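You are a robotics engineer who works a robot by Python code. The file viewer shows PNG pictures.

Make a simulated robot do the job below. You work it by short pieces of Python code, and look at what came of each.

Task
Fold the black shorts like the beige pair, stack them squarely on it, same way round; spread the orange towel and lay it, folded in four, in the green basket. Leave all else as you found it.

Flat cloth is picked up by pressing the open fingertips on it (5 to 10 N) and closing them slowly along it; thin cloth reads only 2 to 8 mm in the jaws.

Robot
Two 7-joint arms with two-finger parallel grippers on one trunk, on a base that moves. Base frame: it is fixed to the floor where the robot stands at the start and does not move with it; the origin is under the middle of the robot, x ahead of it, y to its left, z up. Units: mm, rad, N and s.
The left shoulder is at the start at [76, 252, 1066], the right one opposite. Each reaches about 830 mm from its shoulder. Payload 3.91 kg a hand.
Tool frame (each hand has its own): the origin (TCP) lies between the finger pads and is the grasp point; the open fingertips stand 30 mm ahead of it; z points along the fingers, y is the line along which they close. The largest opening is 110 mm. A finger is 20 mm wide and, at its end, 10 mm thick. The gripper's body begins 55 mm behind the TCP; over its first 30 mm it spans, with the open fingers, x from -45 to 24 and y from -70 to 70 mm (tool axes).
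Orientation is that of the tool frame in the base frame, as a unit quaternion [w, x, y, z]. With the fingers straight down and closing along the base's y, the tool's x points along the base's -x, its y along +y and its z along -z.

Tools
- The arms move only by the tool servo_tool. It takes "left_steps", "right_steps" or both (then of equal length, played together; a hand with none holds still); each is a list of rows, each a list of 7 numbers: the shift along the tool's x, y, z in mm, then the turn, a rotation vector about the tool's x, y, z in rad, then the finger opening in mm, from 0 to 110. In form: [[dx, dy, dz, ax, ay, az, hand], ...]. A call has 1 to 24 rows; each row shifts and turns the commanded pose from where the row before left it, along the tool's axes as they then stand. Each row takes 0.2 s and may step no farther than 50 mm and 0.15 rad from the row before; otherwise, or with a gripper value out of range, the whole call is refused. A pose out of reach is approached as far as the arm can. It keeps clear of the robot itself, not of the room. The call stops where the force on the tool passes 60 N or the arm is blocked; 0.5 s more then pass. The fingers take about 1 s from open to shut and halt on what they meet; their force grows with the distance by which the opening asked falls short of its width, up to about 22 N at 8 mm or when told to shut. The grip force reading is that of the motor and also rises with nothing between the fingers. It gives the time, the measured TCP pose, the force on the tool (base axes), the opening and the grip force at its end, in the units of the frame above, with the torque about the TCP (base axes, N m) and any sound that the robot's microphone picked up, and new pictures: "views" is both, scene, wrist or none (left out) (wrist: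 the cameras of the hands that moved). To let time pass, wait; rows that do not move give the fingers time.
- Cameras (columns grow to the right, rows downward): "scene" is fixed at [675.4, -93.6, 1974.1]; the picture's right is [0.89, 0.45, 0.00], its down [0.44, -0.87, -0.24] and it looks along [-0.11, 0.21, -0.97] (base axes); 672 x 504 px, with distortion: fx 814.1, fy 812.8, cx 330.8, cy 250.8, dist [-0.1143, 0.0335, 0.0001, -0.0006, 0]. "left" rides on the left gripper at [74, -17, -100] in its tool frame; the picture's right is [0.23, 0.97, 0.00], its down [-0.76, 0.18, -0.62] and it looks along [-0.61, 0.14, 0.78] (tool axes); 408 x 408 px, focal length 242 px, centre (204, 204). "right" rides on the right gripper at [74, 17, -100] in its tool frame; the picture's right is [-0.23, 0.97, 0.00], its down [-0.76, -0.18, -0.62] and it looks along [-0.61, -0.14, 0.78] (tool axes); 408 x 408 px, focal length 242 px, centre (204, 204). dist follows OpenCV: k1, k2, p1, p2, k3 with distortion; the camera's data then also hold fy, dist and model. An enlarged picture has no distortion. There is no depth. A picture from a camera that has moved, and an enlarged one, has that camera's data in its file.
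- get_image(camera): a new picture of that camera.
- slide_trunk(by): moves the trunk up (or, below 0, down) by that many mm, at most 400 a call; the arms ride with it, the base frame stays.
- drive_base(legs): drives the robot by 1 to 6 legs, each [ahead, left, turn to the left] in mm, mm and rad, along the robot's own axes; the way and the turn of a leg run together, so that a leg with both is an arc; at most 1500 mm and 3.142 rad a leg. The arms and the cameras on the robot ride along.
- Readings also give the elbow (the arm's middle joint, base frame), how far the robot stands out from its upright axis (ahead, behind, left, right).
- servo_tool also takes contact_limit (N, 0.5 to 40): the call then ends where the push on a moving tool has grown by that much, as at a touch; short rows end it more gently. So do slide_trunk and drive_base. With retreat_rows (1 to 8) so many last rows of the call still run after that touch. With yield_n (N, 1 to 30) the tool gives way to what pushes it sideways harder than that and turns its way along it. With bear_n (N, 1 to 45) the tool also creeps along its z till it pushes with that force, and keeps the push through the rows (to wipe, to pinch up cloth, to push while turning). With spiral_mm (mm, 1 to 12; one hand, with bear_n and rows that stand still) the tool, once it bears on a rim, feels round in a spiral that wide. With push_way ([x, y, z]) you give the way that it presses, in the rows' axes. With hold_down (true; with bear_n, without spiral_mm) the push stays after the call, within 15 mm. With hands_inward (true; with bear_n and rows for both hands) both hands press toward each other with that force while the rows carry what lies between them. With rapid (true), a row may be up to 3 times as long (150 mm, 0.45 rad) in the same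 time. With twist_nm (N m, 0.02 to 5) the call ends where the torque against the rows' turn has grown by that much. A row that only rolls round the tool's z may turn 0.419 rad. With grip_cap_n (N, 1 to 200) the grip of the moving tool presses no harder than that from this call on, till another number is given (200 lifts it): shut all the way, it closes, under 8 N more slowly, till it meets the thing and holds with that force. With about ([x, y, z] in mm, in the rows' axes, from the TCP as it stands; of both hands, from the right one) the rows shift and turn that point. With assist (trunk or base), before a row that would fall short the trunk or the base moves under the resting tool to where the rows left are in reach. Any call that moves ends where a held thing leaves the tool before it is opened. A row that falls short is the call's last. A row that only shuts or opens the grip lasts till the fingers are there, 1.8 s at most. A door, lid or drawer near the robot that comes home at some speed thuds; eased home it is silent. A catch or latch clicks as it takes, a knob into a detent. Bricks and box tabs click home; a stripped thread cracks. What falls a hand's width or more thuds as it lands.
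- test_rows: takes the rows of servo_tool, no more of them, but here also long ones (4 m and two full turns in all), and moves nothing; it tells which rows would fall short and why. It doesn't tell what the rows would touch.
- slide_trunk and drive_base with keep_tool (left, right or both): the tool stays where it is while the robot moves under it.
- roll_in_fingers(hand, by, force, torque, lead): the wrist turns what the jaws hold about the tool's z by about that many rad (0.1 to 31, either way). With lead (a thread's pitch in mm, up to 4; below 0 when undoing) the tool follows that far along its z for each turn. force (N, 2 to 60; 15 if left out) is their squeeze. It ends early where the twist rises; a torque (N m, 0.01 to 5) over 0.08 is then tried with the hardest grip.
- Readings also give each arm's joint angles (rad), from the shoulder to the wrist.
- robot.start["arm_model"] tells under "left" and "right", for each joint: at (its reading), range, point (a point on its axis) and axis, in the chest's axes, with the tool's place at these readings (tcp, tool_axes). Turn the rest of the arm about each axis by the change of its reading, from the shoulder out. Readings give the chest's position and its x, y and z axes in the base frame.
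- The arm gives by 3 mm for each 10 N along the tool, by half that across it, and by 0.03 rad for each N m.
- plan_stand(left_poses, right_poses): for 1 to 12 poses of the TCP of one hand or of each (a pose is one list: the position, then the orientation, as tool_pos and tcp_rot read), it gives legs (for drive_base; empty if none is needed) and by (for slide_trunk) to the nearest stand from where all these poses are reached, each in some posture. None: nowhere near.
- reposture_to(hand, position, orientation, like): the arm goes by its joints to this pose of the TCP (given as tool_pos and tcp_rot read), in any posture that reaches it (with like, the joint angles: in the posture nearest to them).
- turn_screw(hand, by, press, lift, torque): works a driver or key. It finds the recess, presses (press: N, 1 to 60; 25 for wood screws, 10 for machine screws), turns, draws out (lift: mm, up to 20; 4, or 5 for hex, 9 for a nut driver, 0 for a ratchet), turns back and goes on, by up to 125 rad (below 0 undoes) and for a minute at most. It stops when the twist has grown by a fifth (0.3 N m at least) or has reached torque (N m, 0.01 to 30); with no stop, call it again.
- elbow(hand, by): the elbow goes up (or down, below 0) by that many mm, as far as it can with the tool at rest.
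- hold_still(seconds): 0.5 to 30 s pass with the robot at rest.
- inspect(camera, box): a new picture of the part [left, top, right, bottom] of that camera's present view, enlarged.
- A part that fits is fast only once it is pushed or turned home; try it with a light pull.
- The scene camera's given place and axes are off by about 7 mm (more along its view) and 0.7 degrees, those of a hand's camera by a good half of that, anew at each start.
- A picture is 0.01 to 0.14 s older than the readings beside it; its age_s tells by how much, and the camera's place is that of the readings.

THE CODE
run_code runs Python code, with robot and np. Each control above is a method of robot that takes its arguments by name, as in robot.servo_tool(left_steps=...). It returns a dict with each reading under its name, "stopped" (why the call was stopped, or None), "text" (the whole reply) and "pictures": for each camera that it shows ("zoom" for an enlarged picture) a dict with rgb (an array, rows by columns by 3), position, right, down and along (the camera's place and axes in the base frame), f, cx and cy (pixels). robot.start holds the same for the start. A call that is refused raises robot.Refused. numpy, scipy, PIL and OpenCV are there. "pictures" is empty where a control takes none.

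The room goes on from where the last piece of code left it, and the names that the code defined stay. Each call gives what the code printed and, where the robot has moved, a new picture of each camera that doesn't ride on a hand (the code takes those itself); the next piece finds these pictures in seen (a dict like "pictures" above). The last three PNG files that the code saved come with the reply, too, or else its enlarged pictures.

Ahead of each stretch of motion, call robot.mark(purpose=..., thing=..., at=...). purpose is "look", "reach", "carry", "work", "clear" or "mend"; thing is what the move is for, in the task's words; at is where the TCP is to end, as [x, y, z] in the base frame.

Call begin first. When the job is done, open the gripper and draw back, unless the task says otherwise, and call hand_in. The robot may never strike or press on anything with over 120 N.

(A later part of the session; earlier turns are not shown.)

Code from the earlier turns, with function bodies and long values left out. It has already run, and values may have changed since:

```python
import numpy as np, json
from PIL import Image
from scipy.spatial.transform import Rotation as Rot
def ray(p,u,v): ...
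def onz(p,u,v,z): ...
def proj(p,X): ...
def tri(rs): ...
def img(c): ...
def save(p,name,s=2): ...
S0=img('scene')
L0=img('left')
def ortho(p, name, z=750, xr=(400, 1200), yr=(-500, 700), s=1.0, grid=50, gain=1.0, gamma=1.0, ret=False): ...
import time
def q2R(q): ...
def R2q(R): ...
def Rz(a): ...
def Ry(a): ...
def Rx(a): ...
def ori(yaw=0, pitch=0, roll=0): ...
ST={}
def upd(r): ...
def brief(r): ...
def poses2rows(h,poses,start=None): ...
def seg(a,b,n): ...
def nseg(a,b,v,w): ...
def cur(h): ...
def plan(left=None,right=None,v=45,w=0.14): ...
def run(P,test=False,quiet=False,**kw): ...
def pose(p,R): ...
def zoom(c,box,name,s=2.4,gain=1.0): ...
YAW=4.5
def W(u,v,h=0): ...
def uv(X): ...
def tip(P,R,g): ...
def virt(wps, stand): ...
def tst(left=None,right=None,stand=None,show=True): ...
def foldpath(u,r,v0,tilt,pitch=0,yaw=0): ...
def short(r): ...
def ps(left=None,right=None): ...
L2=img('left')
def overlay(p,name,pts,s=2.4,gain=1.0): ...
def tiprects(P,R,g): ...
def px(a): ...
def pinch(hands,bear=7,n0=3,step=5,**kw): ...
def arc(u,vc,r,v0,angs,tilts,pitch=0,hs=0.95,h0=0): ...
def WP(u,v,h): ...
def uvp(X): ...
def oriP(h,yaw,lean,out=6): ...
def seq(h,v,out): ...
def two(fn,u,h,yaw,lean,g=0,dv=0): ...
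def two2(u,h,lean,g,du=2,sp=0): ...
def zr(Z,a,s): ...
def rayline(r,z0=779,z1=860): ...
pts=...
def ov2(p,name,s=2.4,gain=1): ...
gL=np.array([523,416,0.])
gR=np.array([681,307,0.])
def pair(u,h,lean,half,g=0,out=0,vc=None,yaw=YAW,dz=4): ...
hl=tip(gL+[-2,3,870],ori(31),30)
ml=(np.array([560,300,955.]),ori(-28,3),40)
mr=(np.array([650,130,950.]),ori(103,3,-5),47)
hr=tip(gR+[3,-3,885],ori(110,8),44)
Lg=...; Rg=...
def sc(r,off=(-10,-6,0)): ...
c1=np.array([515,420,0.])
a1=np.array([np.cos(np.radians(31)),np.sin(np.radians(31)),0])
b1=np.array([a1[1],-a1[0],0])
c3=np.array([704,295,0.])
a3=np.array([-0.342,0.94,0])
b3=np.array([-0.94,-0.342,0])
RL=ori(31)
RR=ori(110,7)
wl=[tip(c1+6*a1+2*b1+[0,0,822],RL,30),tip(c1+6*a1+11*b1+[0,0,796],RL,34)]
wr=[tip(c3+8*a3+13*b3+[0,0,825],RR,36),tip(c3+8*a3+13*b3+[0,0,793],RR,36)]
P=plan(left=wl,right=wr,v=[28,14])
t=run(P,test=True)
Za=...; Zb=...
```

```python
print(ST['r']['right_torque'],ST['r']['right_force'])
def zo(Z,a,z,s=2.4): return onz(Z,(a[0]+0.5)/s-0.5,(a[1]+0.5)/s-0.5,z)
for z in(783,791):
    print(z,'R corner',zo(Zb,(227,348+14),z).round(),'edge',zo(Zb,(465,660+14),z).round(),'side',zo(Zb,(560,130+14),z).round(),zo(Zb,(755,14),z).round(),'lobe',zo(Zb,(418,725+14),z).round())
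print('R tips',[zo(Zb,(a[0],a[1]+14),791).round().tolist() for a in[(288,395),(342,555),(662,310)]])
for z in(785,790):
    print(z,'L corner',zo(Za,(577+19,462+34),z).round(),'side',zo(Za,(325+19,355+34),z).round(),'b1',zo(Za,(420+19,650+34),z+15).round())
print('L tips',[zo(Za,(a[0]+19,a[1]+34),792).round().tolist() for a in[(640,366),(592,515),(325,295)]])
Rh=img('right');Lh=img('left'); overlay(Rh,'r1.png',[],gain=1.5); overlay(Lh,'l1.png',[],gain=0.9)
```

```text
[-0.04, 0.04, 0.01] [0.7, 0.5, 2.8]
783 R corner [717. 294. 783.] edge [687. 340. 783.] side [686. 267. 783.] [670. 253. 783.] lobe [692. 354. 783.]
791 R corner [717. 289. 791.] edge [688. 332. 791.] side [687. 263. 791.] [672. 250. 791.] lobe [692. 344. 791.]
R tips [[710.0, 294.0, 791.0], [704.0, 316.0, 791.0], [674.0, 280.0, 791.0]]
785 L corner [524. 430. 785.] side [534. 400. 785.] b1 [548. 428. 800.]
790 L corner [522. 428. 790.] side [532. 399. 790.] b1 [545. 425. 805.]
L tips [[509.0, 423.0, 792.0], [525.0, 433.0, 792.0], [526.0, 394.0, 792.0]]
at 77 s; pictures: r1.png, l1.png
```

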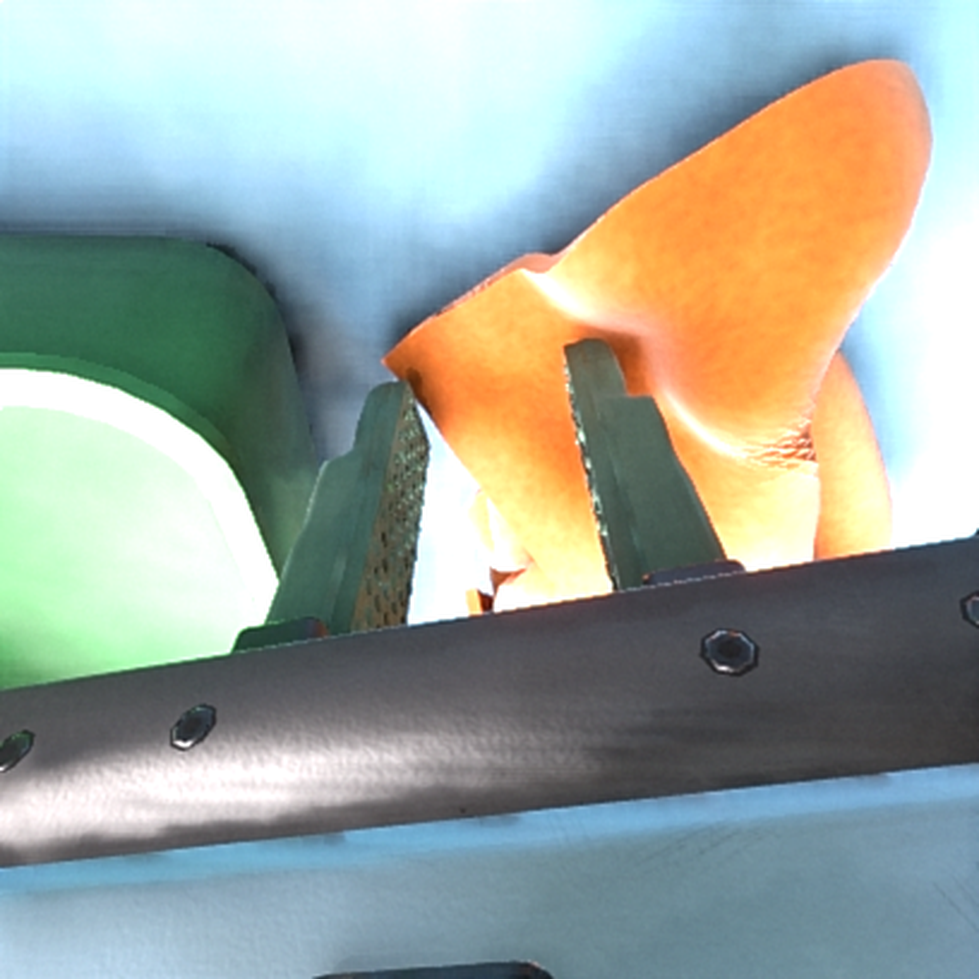

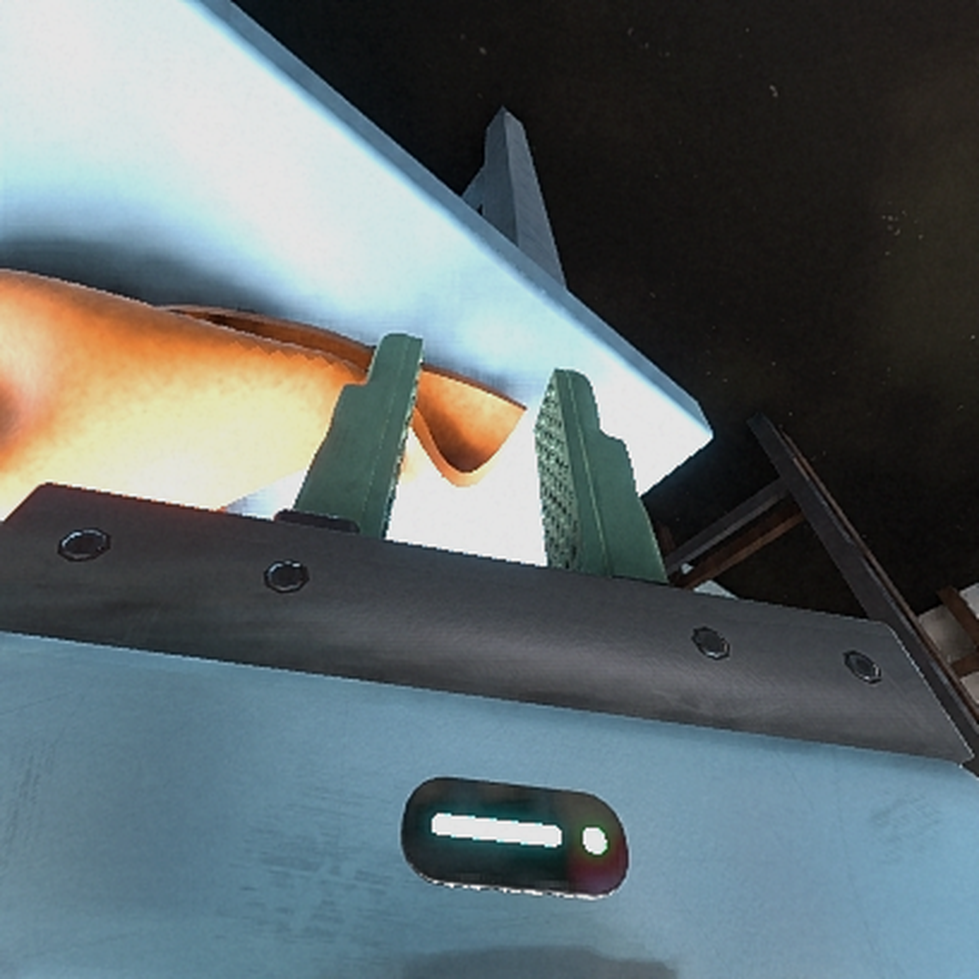

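```python
RL=ori(19);RR=ori(100,6)
pl=np.array([531,417,0.]); pr=np.array([701,293,0.])
wl=[tip([528,415.5,792],ori(26),34),tip(pl+[0,0,791],RL,34),tip(pl+[0,0,790],RL,34)]
wr=[tip([690,298,806],ori(107,7),33),tip(pr+[0,0,805],RR,29),tip(pr+[0,0,791],RR,29)]
P=plan(left=wl,right=wr,v=14)
t=run(P,test=True)
if 'every row' in t['text']:
    robot.mark(purpose='reach',thing='orange towel',at=[701,290,812])
    run(P,quiet=True)
    r=run(plan(left=[tip(pl+[0,0,777],RL,34)],right=[tip(pr+[0,0,775],RR,29)],v=4),contact_limit=3)
    print(r['right_torque'],r['left_torque'])
    Za=zoom('left',[120,90,290,260],'l1.png',gain=1.1);Zb=zoom('right',[120,90,290,260],'r1.png',gain=1.3)
```

```text
4 rows: every row is in reach
t 79.2 stopped stopped in row 3 (left hand): the force on the tool changed by as much as was asked; the commanded pose now lies on the row's line, as far along as the tool got
  left [531.0, 416.8, 817.4] z [ 0.01 -0.01 -1.  ] y [-0.33  0.94 -0.01] F [0.2, 0.5, 2.7] w 32.6 gf 0.1 elb [372.2, 679.9, 1050.1] q [2.072, 0.953, -1.698, 2.14, 1.445, -1.433, 1.459]
  right [701.9, 289.7, 817.0] z [-0.02  0.1  -0.99] y [-0.99 -0.17  0.  ] F [0.5, 0.1, 2.1] w 28.4 gf 0.0 elb [523.0, 21.9, 1032.2] q [2.025, -0.187, -1.6, 0.77, 1.578, -1.41, -0.719]
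   left joints allow a turn about the tool's z of: [4.363, -1.571] | right joints allow a turn about the tool's z of: [3.665, -2.269] | trunk travel left (down, up): [-330.0, 185.0] | robot x, y, heading: [113.4, 151.9, 0.069] | stands out: [650.0, 310.0, 570.0, 320.0] | chest position: [175.2, 158.1, 1077.1] | stopped in row 3 (left hand): the force on the tool changed by as much as was asked; the commanded pose now lies on the row's line, as far along as the tool got
[0.0, 0.04, 0.0] [-0.07, -0.03, 0.01]
at 79 s; pictures: scene, l1.png, r1.png
```

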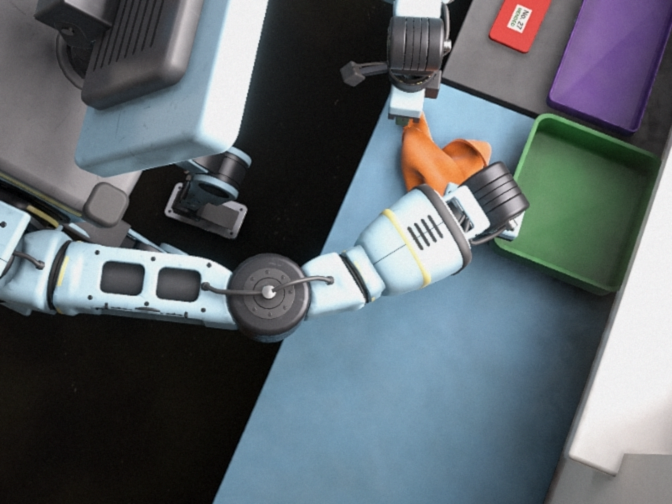

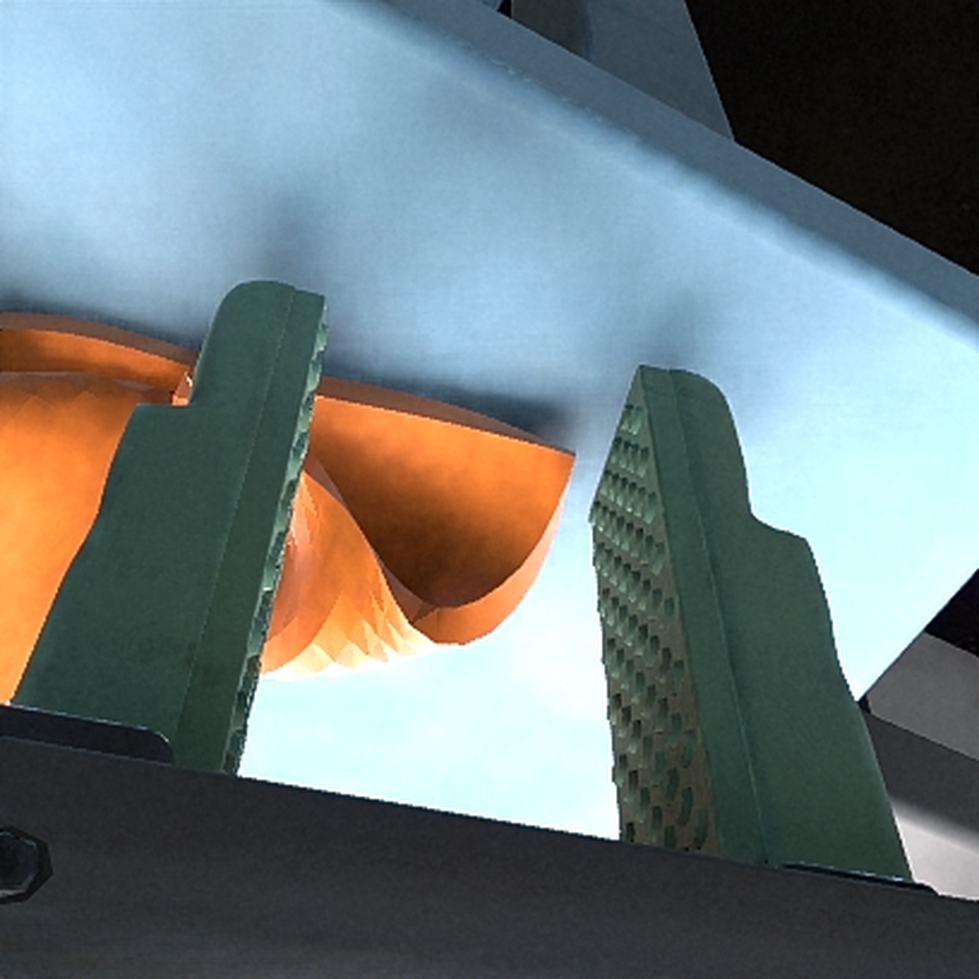

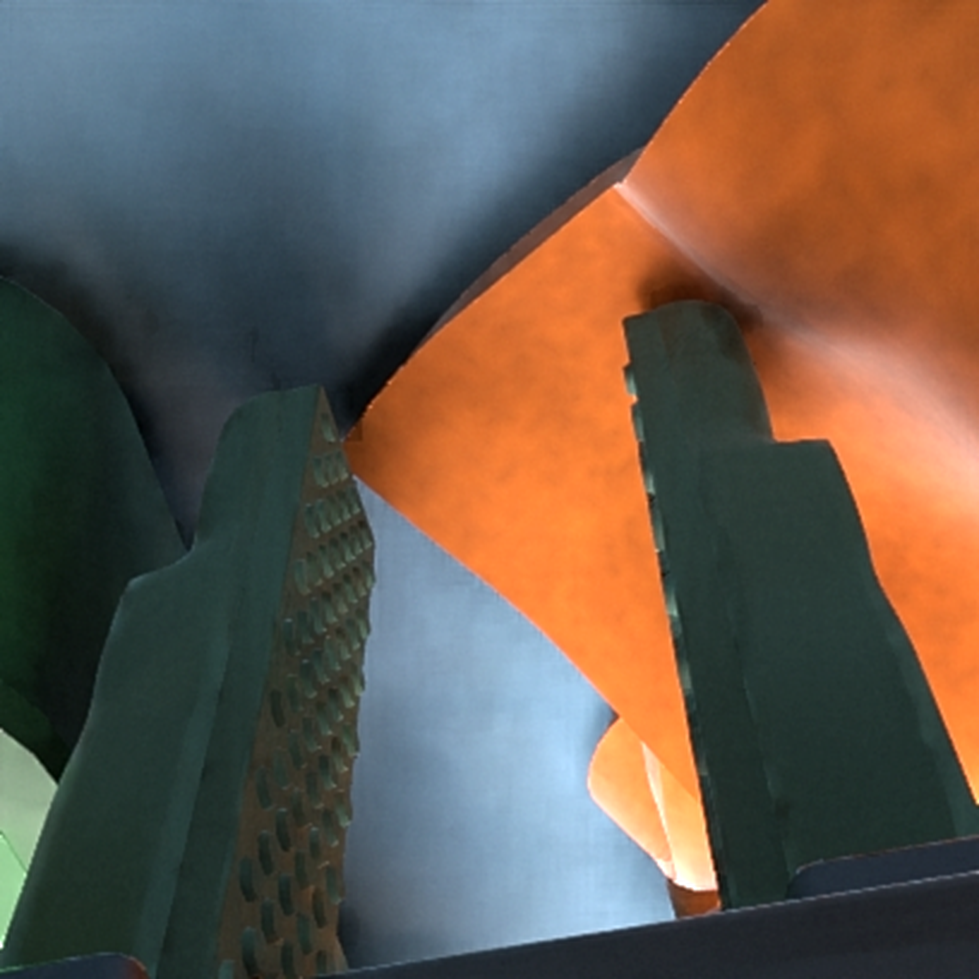

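```python
robot.mark(purpose='work',thing='orange towel',at=[701,290,815])
r=pinch(['left','right'],bear=7,n0=2,step=4.5)
Za=zoom('left',[120,90,290,260],'l1.png',gain=1.1);Zb=zoom('right',[120,90,290,260],'r1.png',gain=1.3)
```

```text
t 87.3 stopped None
  left [531.7, 416.5, 814.8] z [ 0.01 -0.01 -1.  ] y [-0.32  0.95 -0.01] F [1.0, -0.4, 9.0] w 3.6 gf 22.3 elb [373.0, 678.9, 1048.1] q [2.061, 0.951, -1.695, 2.133, 1.44, -1.431, 1.452]
  right [701.0, 290.5, 813.1] z [-0.02  0.1  -0.99] y [-0.98 -0.18 -0.  ] F [-1.3, 0.2, 7.0] w 0.0 gf 17.5 elb [520.9, 25.1, 1030.0] q [2.018, -0.197, -1.6, 0.756, 1.569, -1.41, -0.73]
   left joints allow a turn about the tool's z of: [4.363, -1.571] | right joints allow a turn about the tool's z of: [3.665, -2.269] | trunk travel left (down, up): [-330.0, 185.0] | robot x, y, heading: [113.4, 151.9, 0.069] | stands out: [650.0, 310.0, 570.0, 320.0] | chest position: [174.9, 157.7, 1077.2]
at 87 s; pictures: scene, l1.png, r1.png
```

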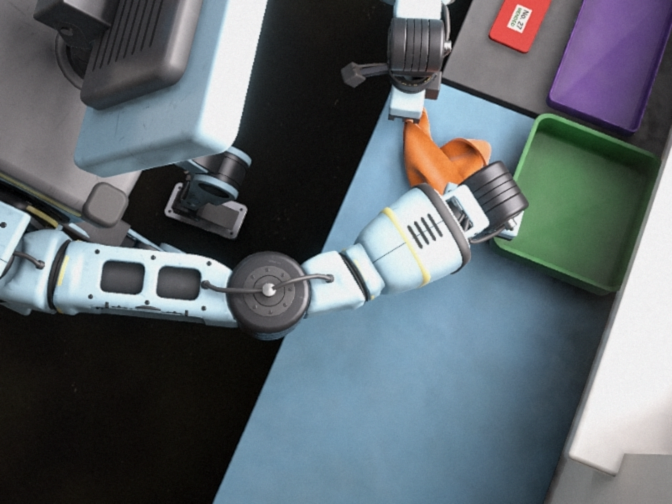

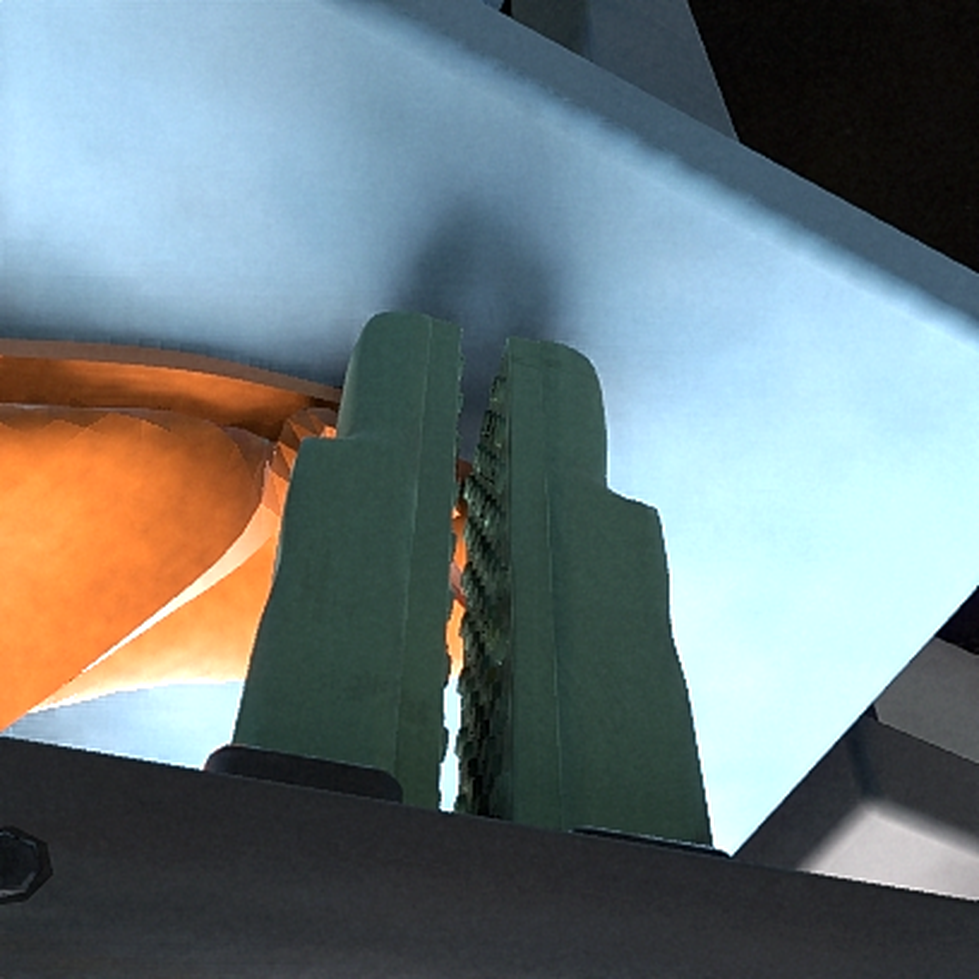

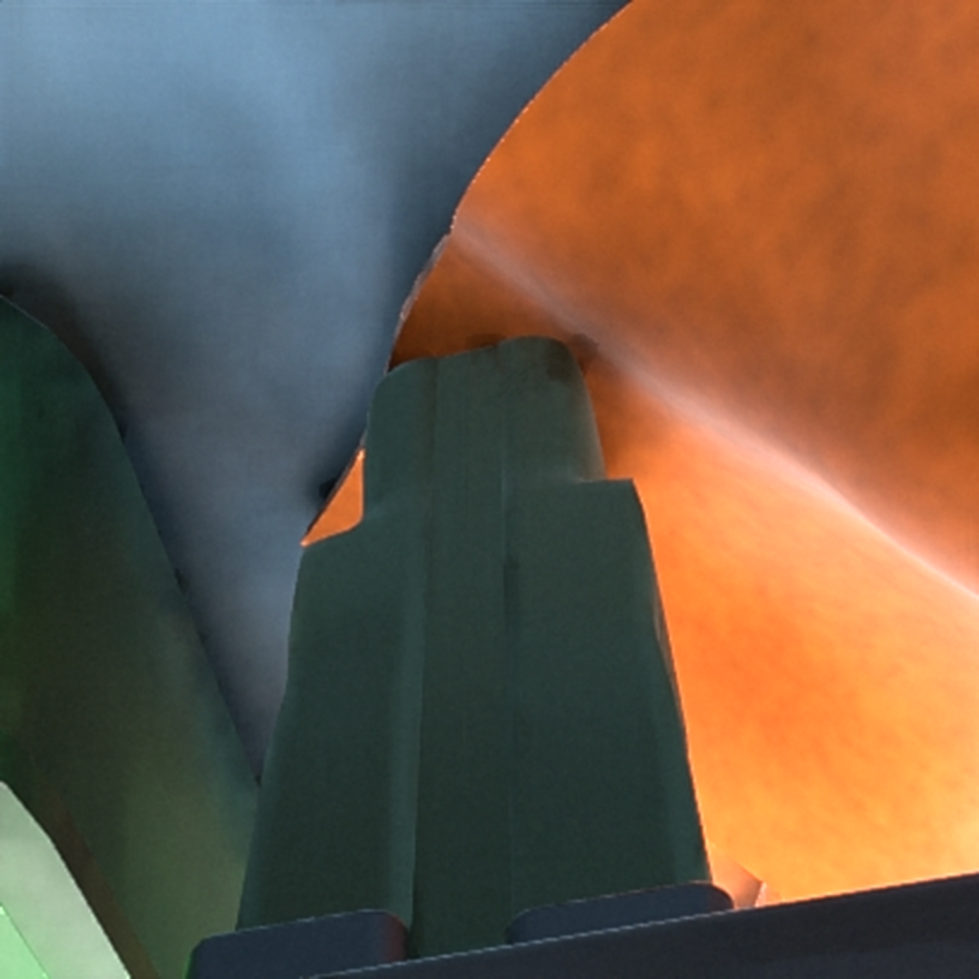

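```python
wl=[tip([533,416,815],RL,0),tip([555,400,900],ori(5),0),tip([600,320,1060],ori(-45,0,8),0),tip([640,215,1175],oriP('left',YAW,15,0),0)]
wr=[tip([700,290,830],RR,10),tip([685,215,900],ori(98,15),35),tip([650,90,930],ori(95,42),60),tip([635,20,930],ori(94.5,68),60)]
P=plan(left=wl,right=wr,v=[22,35,40,40])
t=run(P,test=True)
if 'every row' in t['text']:
    robot.mark(purpose='work',thing='orange towel',at=[float(x) for x in wl[-1][0].round()])
    r=run(P)
    Li=img('left');Ri=img('right'); overlay(Li,'l1.png',[],gain=0.9); overlay(Ri,'r1.png',[])
```

```text
20 rows: every row is in reach
t 91.8 stopped None
  left [635.8, 213.4, 1199.3] z [ 0.26  0.02 -0.97] y [0.96 0.08 0.26] F [0.2, 0.6, -0.8] w 2.0 gf 21.7 elb [450.0, 452.0, 1250.9] q [2.702, 0.152, -1.403, 1.227, 1.798, -1.874, -0.426]
  right [637.3, -7.4, 938.1] z [-0.07  0.92 -0.38] y [-1.   -0.08 -0.  ] F [-1.0, 1.1, -0.5] w 60.0 gf 0.0 elb [396.1, -354.9, 978.0] q [1.55, 1.047, -0.974, 1.768, 2.354, -1.068, -1.18]
   left joints allow a turn about the tool's z of: [2.443, -3.491] | right joints allow a turn about the tool's z of: [4.538, -2.094] | trunk travel left (down, up): [-330.0, 185.0] | robot x, y, heading: [113.4, 151.9, 0.069] | stands out: [560.0, 310.0, 340.0, 600.0] | chest position: [175.8, 158.3, 1076.9]
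at 92 s; pictures: scene, l1.png, r1.png
```

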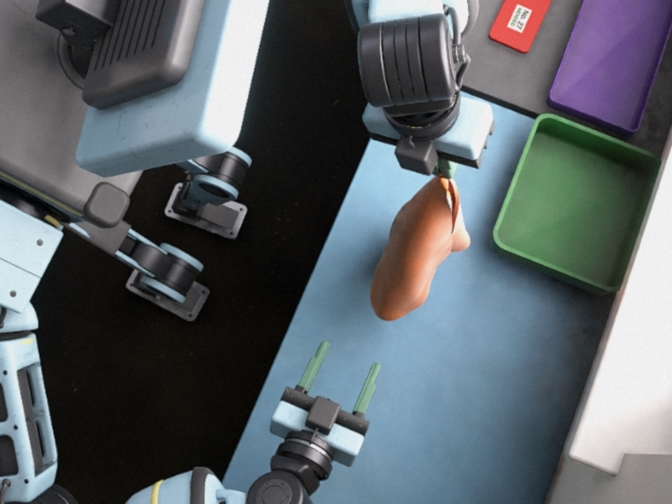

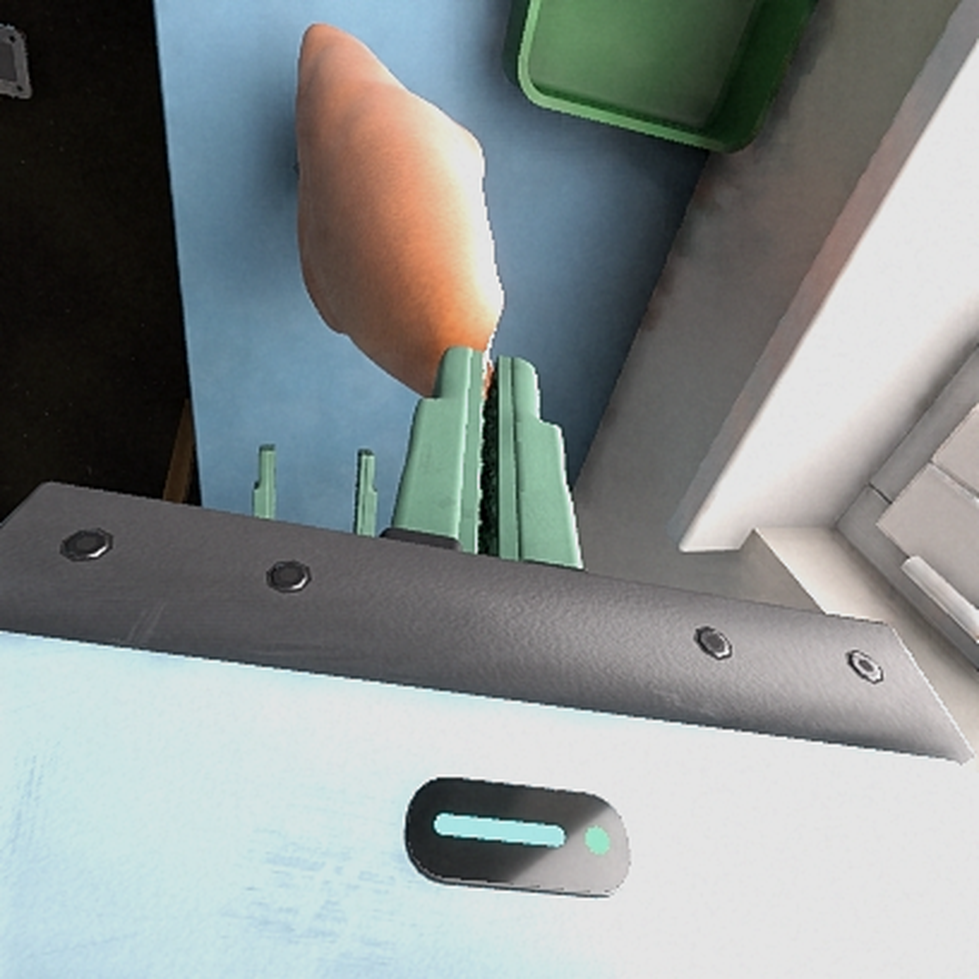

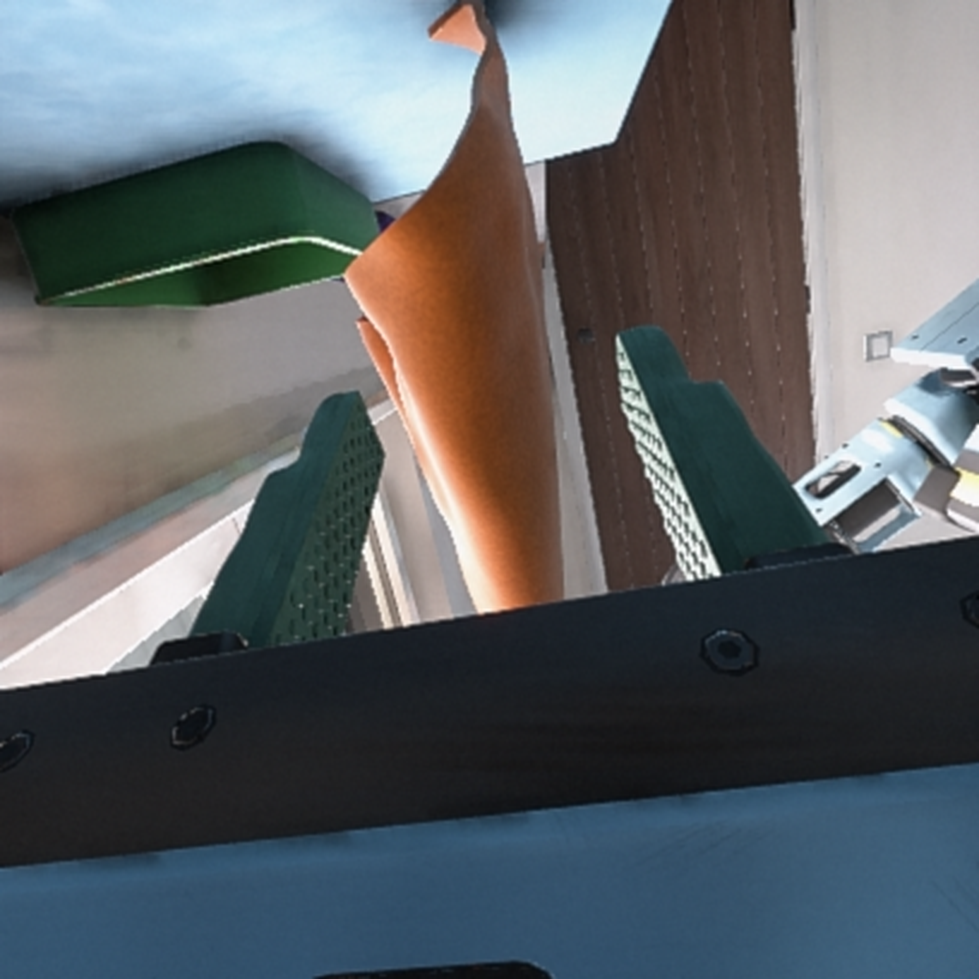

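```python
Ts=zoom('scene',[340,170,500,330],'z1.png',s=1.8)
Tr=zoom('right',[110,0,280,170],'z2.png',gain=1.3)
Tl=zoom('left',[90,0,260,170],'z3.png',gain=1.2)
print(Ts['rgb'].shape)
for n,a in[('near',(346,274)),('far',(358,320)),('bottom',(429,35))]:
    o,d=ray(Ri,*px((a[0],a[1]+5)))
    L=np.array([o+d*(y-o[1])/d[1] for y in(100,150,200,250,300)])
    print(n,L.round().tolist(),'scene',((proj(Ts,L+[8,5,0])+0.5)*1.8).round().tolist(),'left',((proj(Tl,L)+0.5)*2.4-[19,34]).round().tolist())
```

```text
(506, 672, 3)
near [[683.0, 100.0, 880.0], [694.0, 150.0, 874.0], [705.0, 200.0, 868.0], [717.0, 250.0, 862.0], [728.0, 300.0, 856.0]] scene [[531.0, 861.0], [660.0, 704.0], [785.0, 552.0], [907.0, 403.0], [1026.0, 259.0]] left [[411.0, 763.0], [481.0, 608.0], [557.0, 438.0], [642.0, 249.0], [737.0, 40.0]]
far [[683.0, 100.0, 897.0], [694.0, 150.0, 894.0], [705.0, 200.0, 892.0], [717.0, 250.0, 890.0], [728.0, 300.0, 887.0]] scene [[538.0, 850.0], [670.0, 688.0], [800.0, 530.0], [927.0, 375.0], [1051.0, 223.0]] left [[418.0, 788.0], [493.0, 635.0], [576.0, 463.0], [670.0, 270.0], [777.0, 50.0]]
bottom [[634.0, 100.0, 813.0], [635.0, 150.0, 792.0], [636.0, 200.0, 771.0], [637.0, 250.0, 751.0], [638.0, 300.0, 730.0]] scene [[337.0, 817.0], [420.0, 663.0], [499.0, 517.0], [574.0, 377.0], [646.0, 245.0]] left [[243.0, 646.0], [265.0, 474.0], [288.0, 292.0], [312.0, 97.0], [338.0, -110.0]]
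at 97 s; pictures: z1.png, z2.png, z3.png
```

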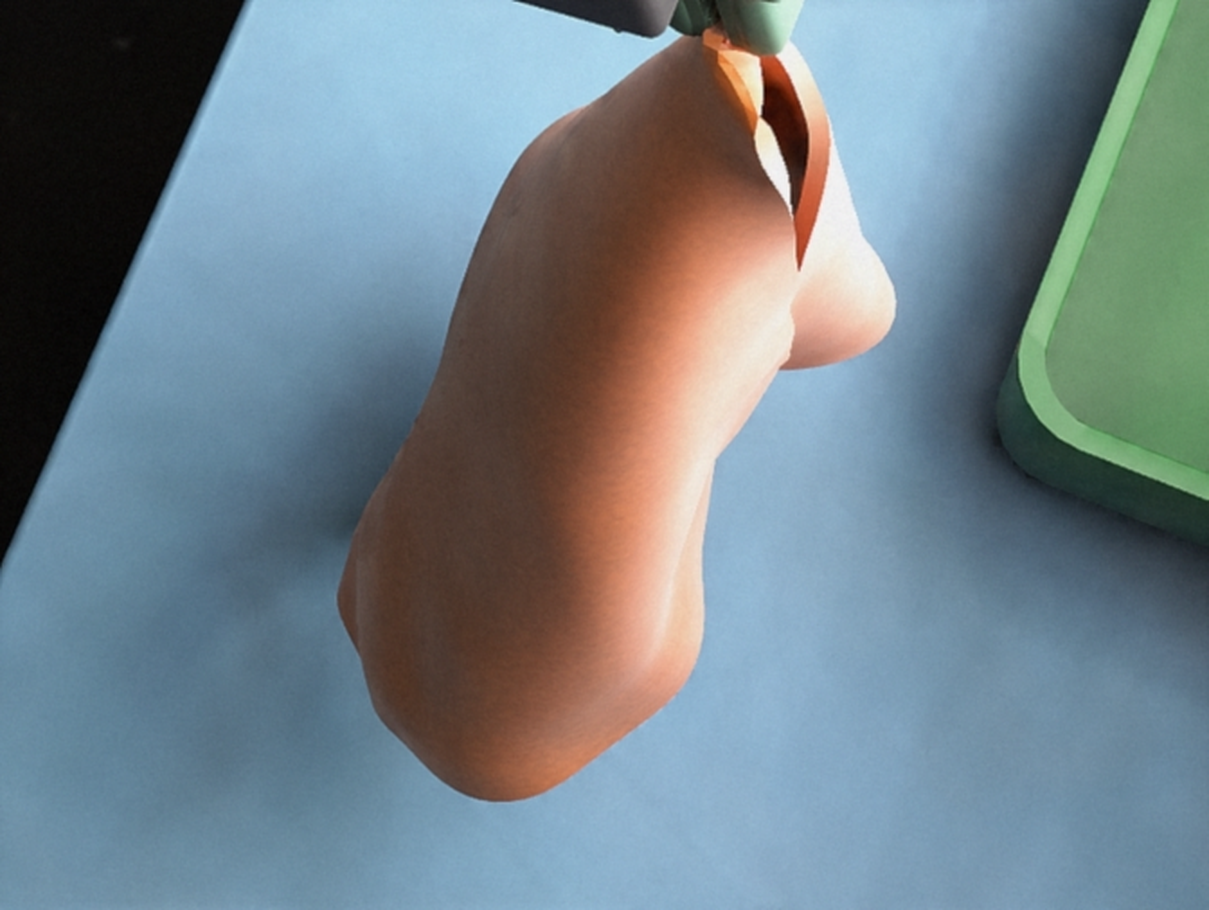

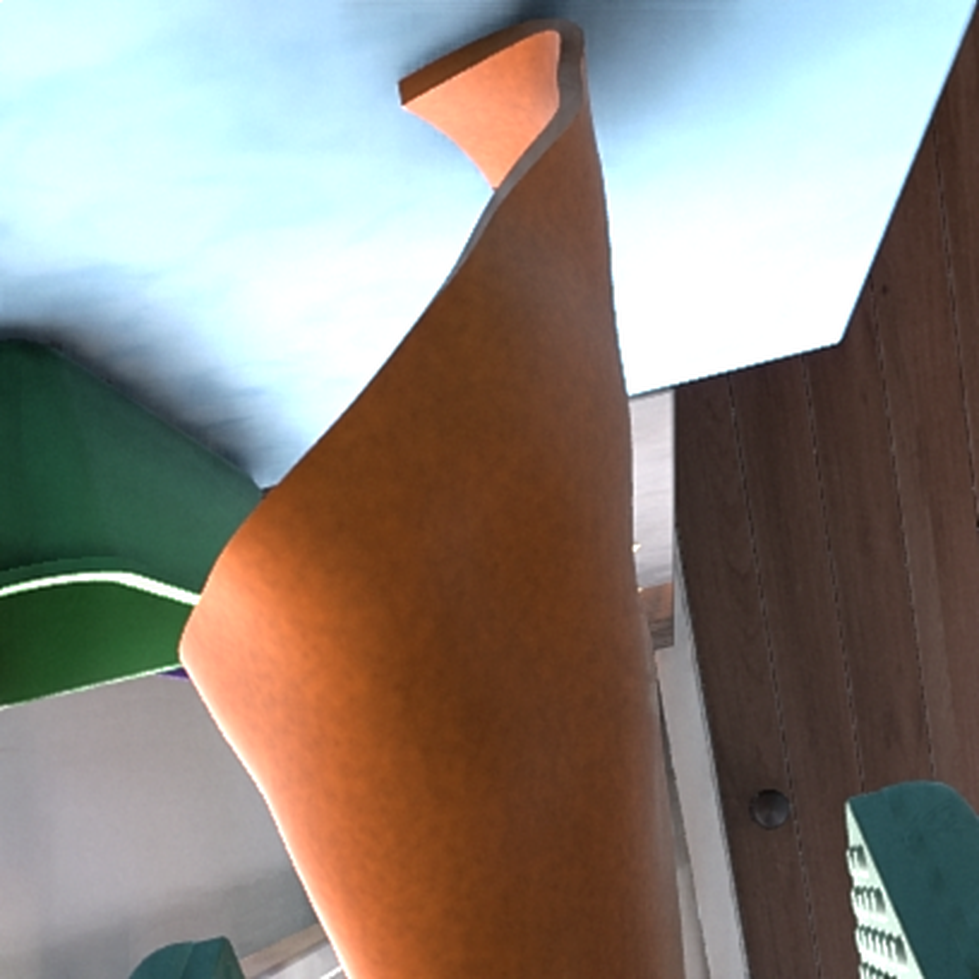

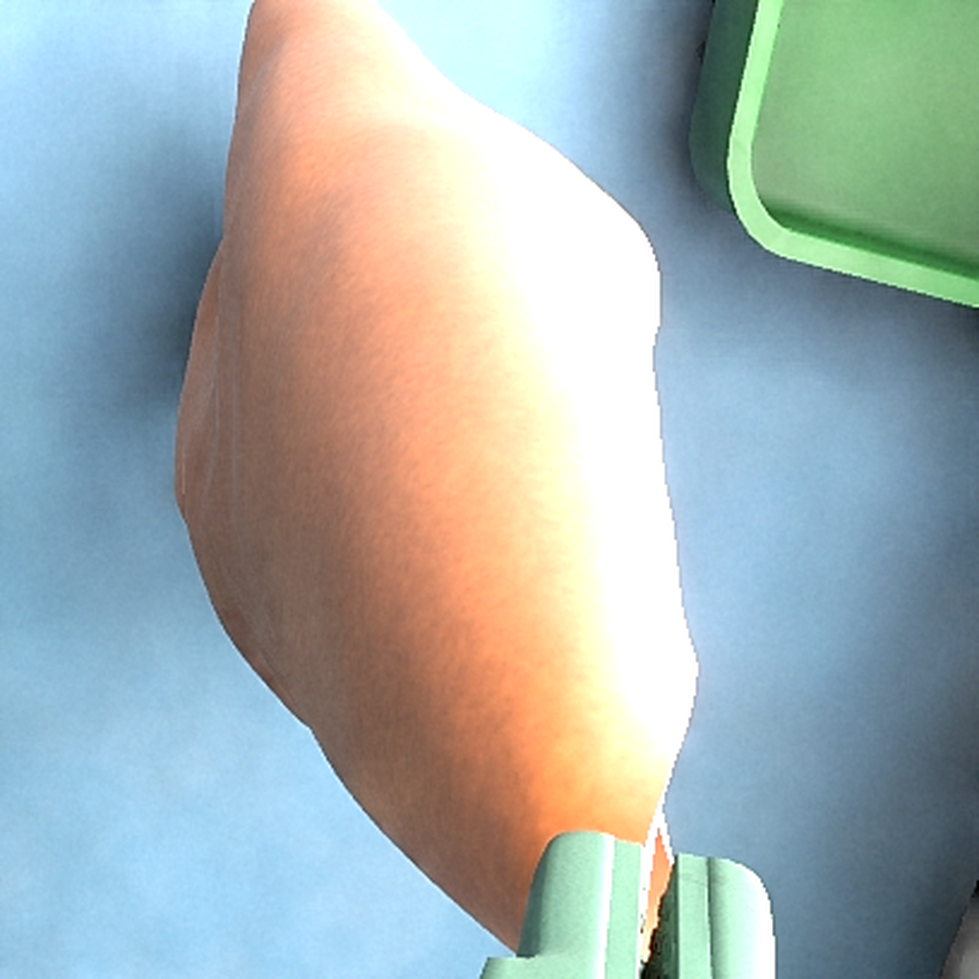

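```python
wl=[tip([642,215,1200],ori(YAW-90-80,0,0)@np.eye(3),0)]
Rl=Rot.from_rotvec(np.array([0,-1.,0])*np.radians(12)).as_matrix()@ori(-168)
wl=[tip([642,215,1205],Rl,0)]
P=plan(left=wl,w=0.1)
t=run(P,test=True)
if 'every row' in t['text']:
    robot.mark(purpose='work',thing='orange towel',at=[float(x) for x in wl[-1][0].round()])
    r=run(P)
    time.sleep(1.5)
    Ts=zoom('scene',[330,160,500,330],'z1.png',s=1.8)
    Ri=img('right'); Li=img('left')
    im=Image.fromarray(Ri['rgb']).resize((979,979),Image.LANCZOS); im.save('r1.png'); overlay(Li,'l1.png',[],gain=0.9)
```

```text
15 rows: every row is in reach
t 100.7 stopped None
  left [635.8, 214.7, 1234.5] z [ 0.2  -0.   -0.98] y [ 0.21 -0.98  0.04] F [0.5, 0.4, -0.8] w 2.0 gf 21.9 elb [451.1, 429.1, 1253.0] q [2.698, 0.08, -1.285, 1.038, 1.758, -2.005, -1.944]
  right [637.3, -7.5, 938.1] z [-0.07  0.92 -0.38] y [-1.   -0.07 -0.  ] F [-0.9, 1.1, -0.2] w 60.0 gf 0.0 elb [397.1, -355.2, 978.0] q [1.55, 1.047, -0.974, 1.766, 2.353, -1.07, -1.18]
   left joints allow a turn about the tool's z of: [1.047, -5.061] | trunk travel left (down, up): [-330.0, 185.0] | robot x, y, heading: [113.4, 151.9, 0.069] | stands out: [590.0, 310.0, 330.0, 600.0] | chest position: [175.7, 158.3, 1077.1]
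at 103 s; pictures: scene, z1.png, r1.png, l1.png
```

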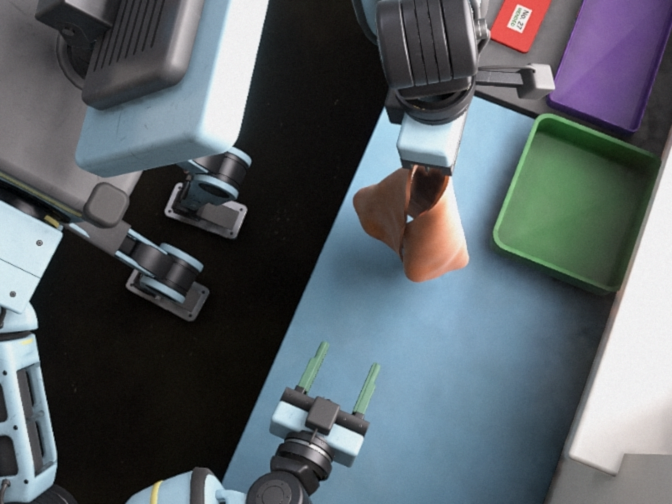

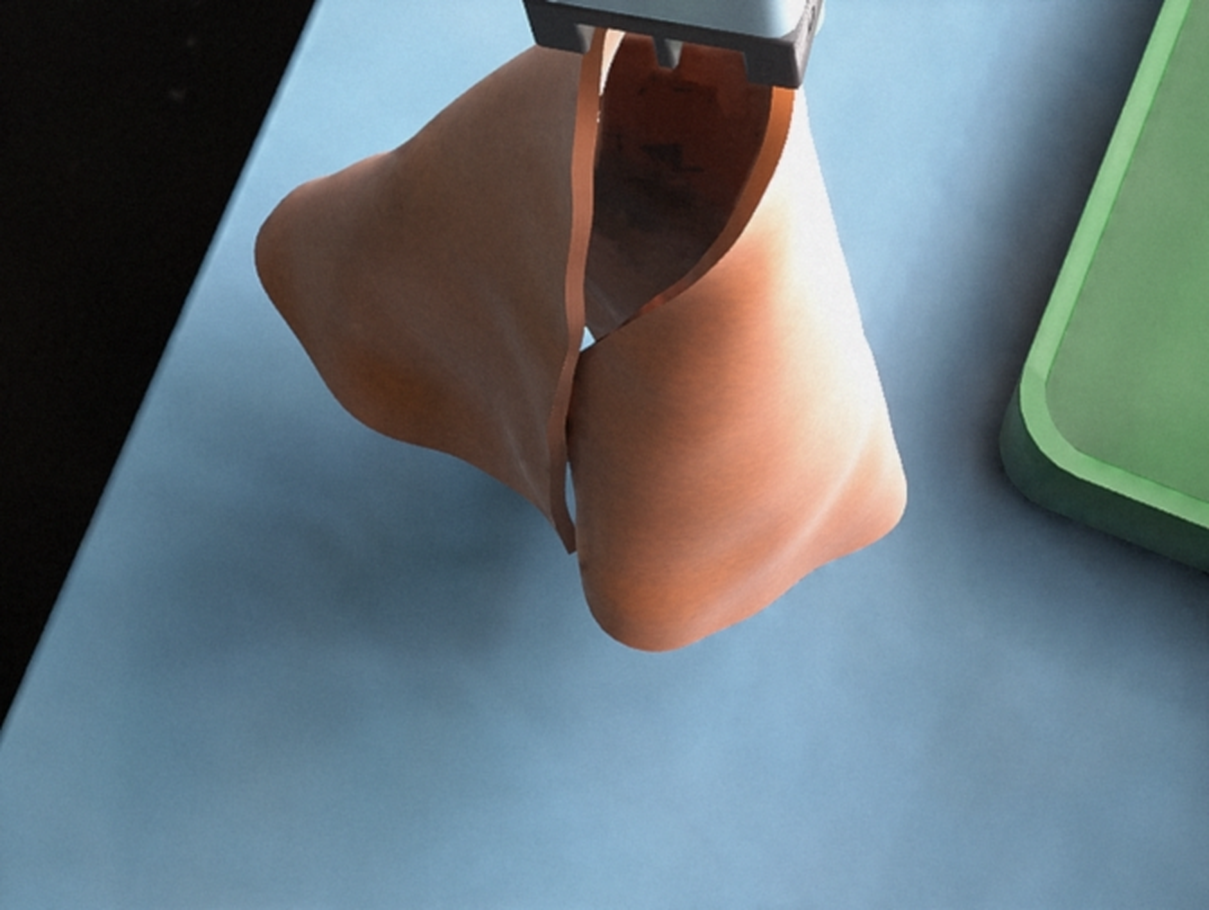

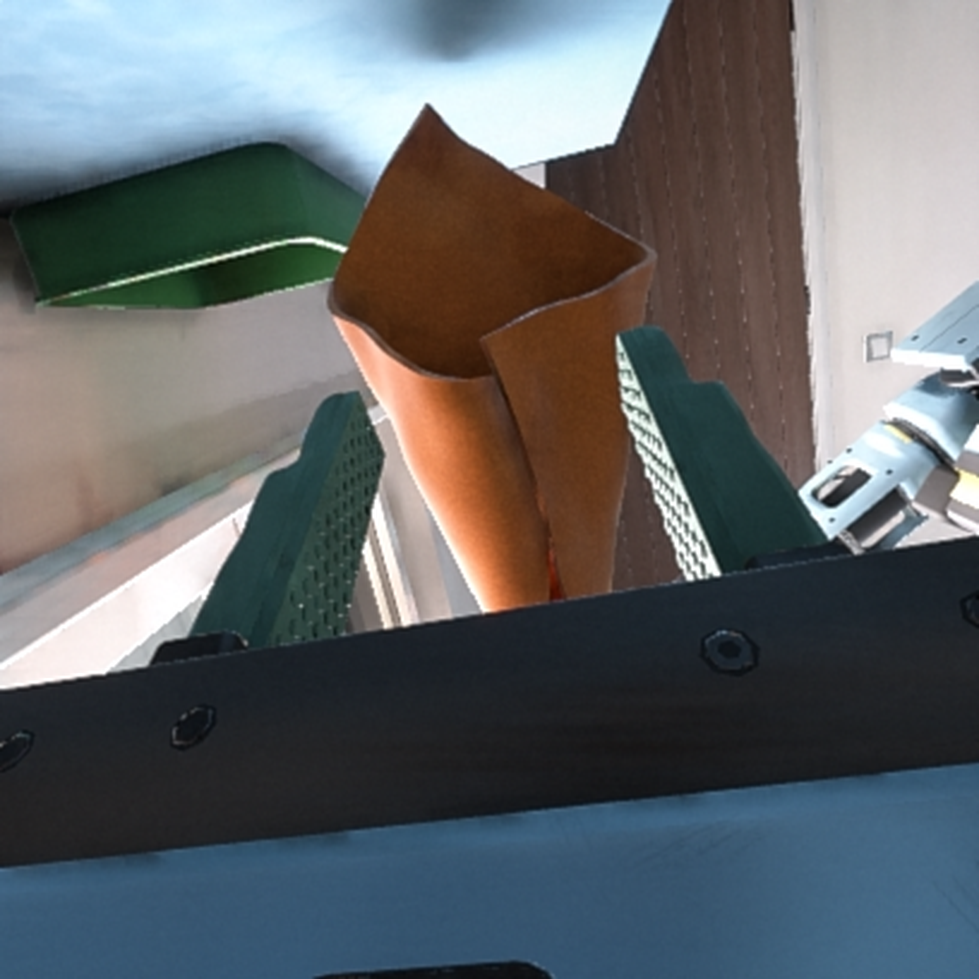

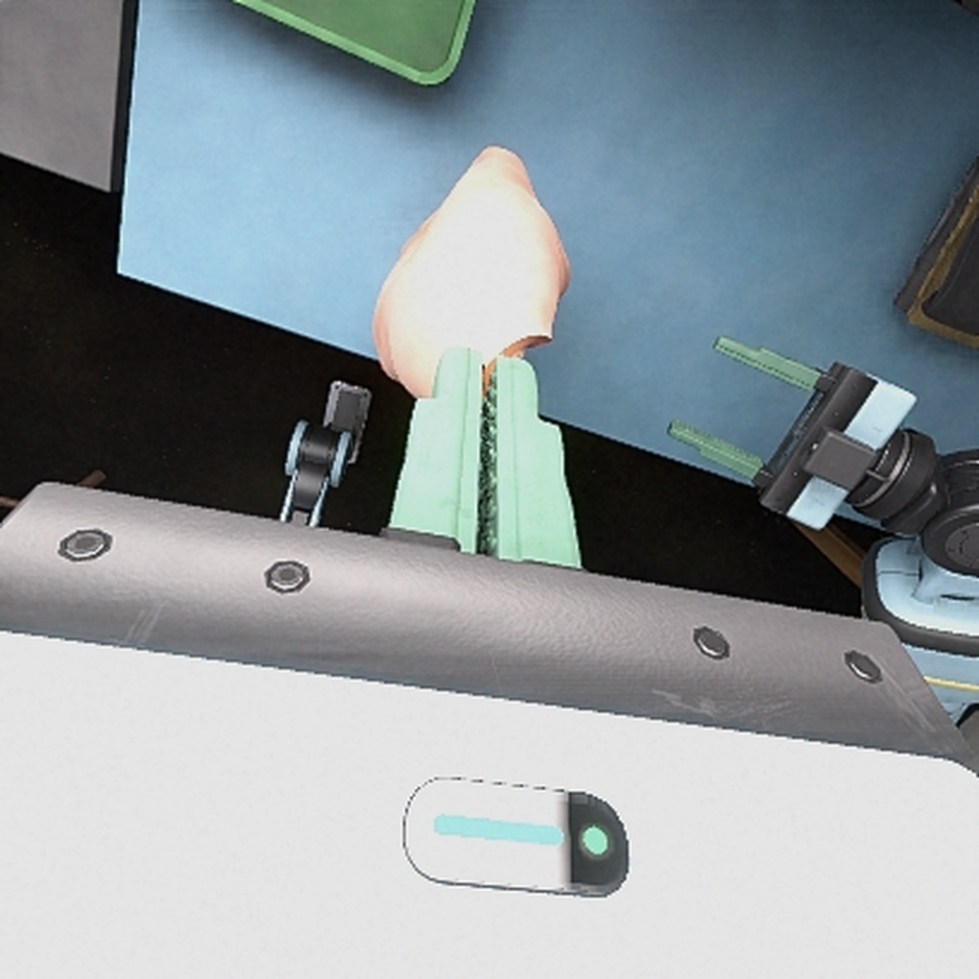

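```python
Tr=zoom('right',[125,90,285,250],'z2.png',gain=1.5)
Ts=zoom('scene',[330,160,500,330],'z1.png',s=1.8)
OFF=(-9,-5,0)
def rr(a): return ray(Ri,*px((a[0],a[1]+5)))
X,e=tri([rr((482,338)),sc(zr(Ts,(572,552),1.8),OFF)]); print('c3',X.round(),np.round(e,1)); C3=X
def match(curveR,curveS):
    S=[]
    for a,b in zip(curveS[:-1],curveS[1:]):
        for t in np.linspace(0,1,25): S.append(np.array(a)*(1-t)+np.array(b)*t)
    out=[]
    for a in curveR:
        best=min(((tri([rr(a),sc(zr(Ts,s,1.8),OFF)]),s) for s in S),key=lambda x:x[0][1][0])
        out.append((best[0][0].round().tolist(),round(best[0][1][0],1)))
    return out
print('lower edge flap',match([(520,317),(560,302),(600,288),(630,270),(654,255)],[(572,552),(550,520),(470,462),(380,432),(335,398),(258,262),(262,220)]))
print('held edge',match([(500,385),(520,435),(540,490),(555,560)],[(572,552),(557,500),(562,420),(577,330),(583,200),(595,50)]))
print('other lobe lower edge',match([(490,377),(450,378),(420,370),(390,348),(360,322),(330,305)],[(572,470),(582,570),(600,625),(650,652),(720,635),(810,575),(880,542),(906,505)]))
print('bottom',rr((428,103)))
print(ST['left'][0]+30*ST['left'][1][:,2], np.linalg.norm(ST['left'][0]+30*ST['left'][1][:,2]-C3))
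```

```text
c3 [645. 166. 914.] [4.8 4.8]
lower edge flap [([619.0, 177.0, 908.0], np.float64(0.0)), ([598.0, 175.0, 906.0], np.float64(0.1)), ([577.0, 178.0, 903.0], np.float64(0.2)), ([557.0, 193.0, 897.0], np.float64(0.2)), ([540.0, 211.0, 892.0], np.float64(0.0))]
held edge [([636.0, 182.0, 940.0], np.float64(0.0)), ([631.0, 191.0, 971.0], np.float64(0.0)), ([626.0, 199.0, 1007.0], np.float64(0.0)), ([625.0, 191.0, 1049.0], np.float64(0.0))]
other lobe lower edge [([640.0, 180.0, 935.0], np.float64(0.2)), ([658.0, 155.0, 929.0], np.float64(0.1)), ([671.0, 150.0, 922.0], np.float64(0.0)), ([684.0, 159.0, 909.0], np.float64(0.0)), ([701.0, 185.0, 894.0], np.float64(0.0)), ([720.0, 213.0, 880.0], np.float64(1.4))]
bottom (array([ 630.5, -130.2,  907.6]), array([ 0.03613757,  0.94888881, -0.31353486]))
[ 641.80770365  214.67724332 1205.10770545] 294.8556236121759
at 105 s; pictures: z2.png, z1.png
```

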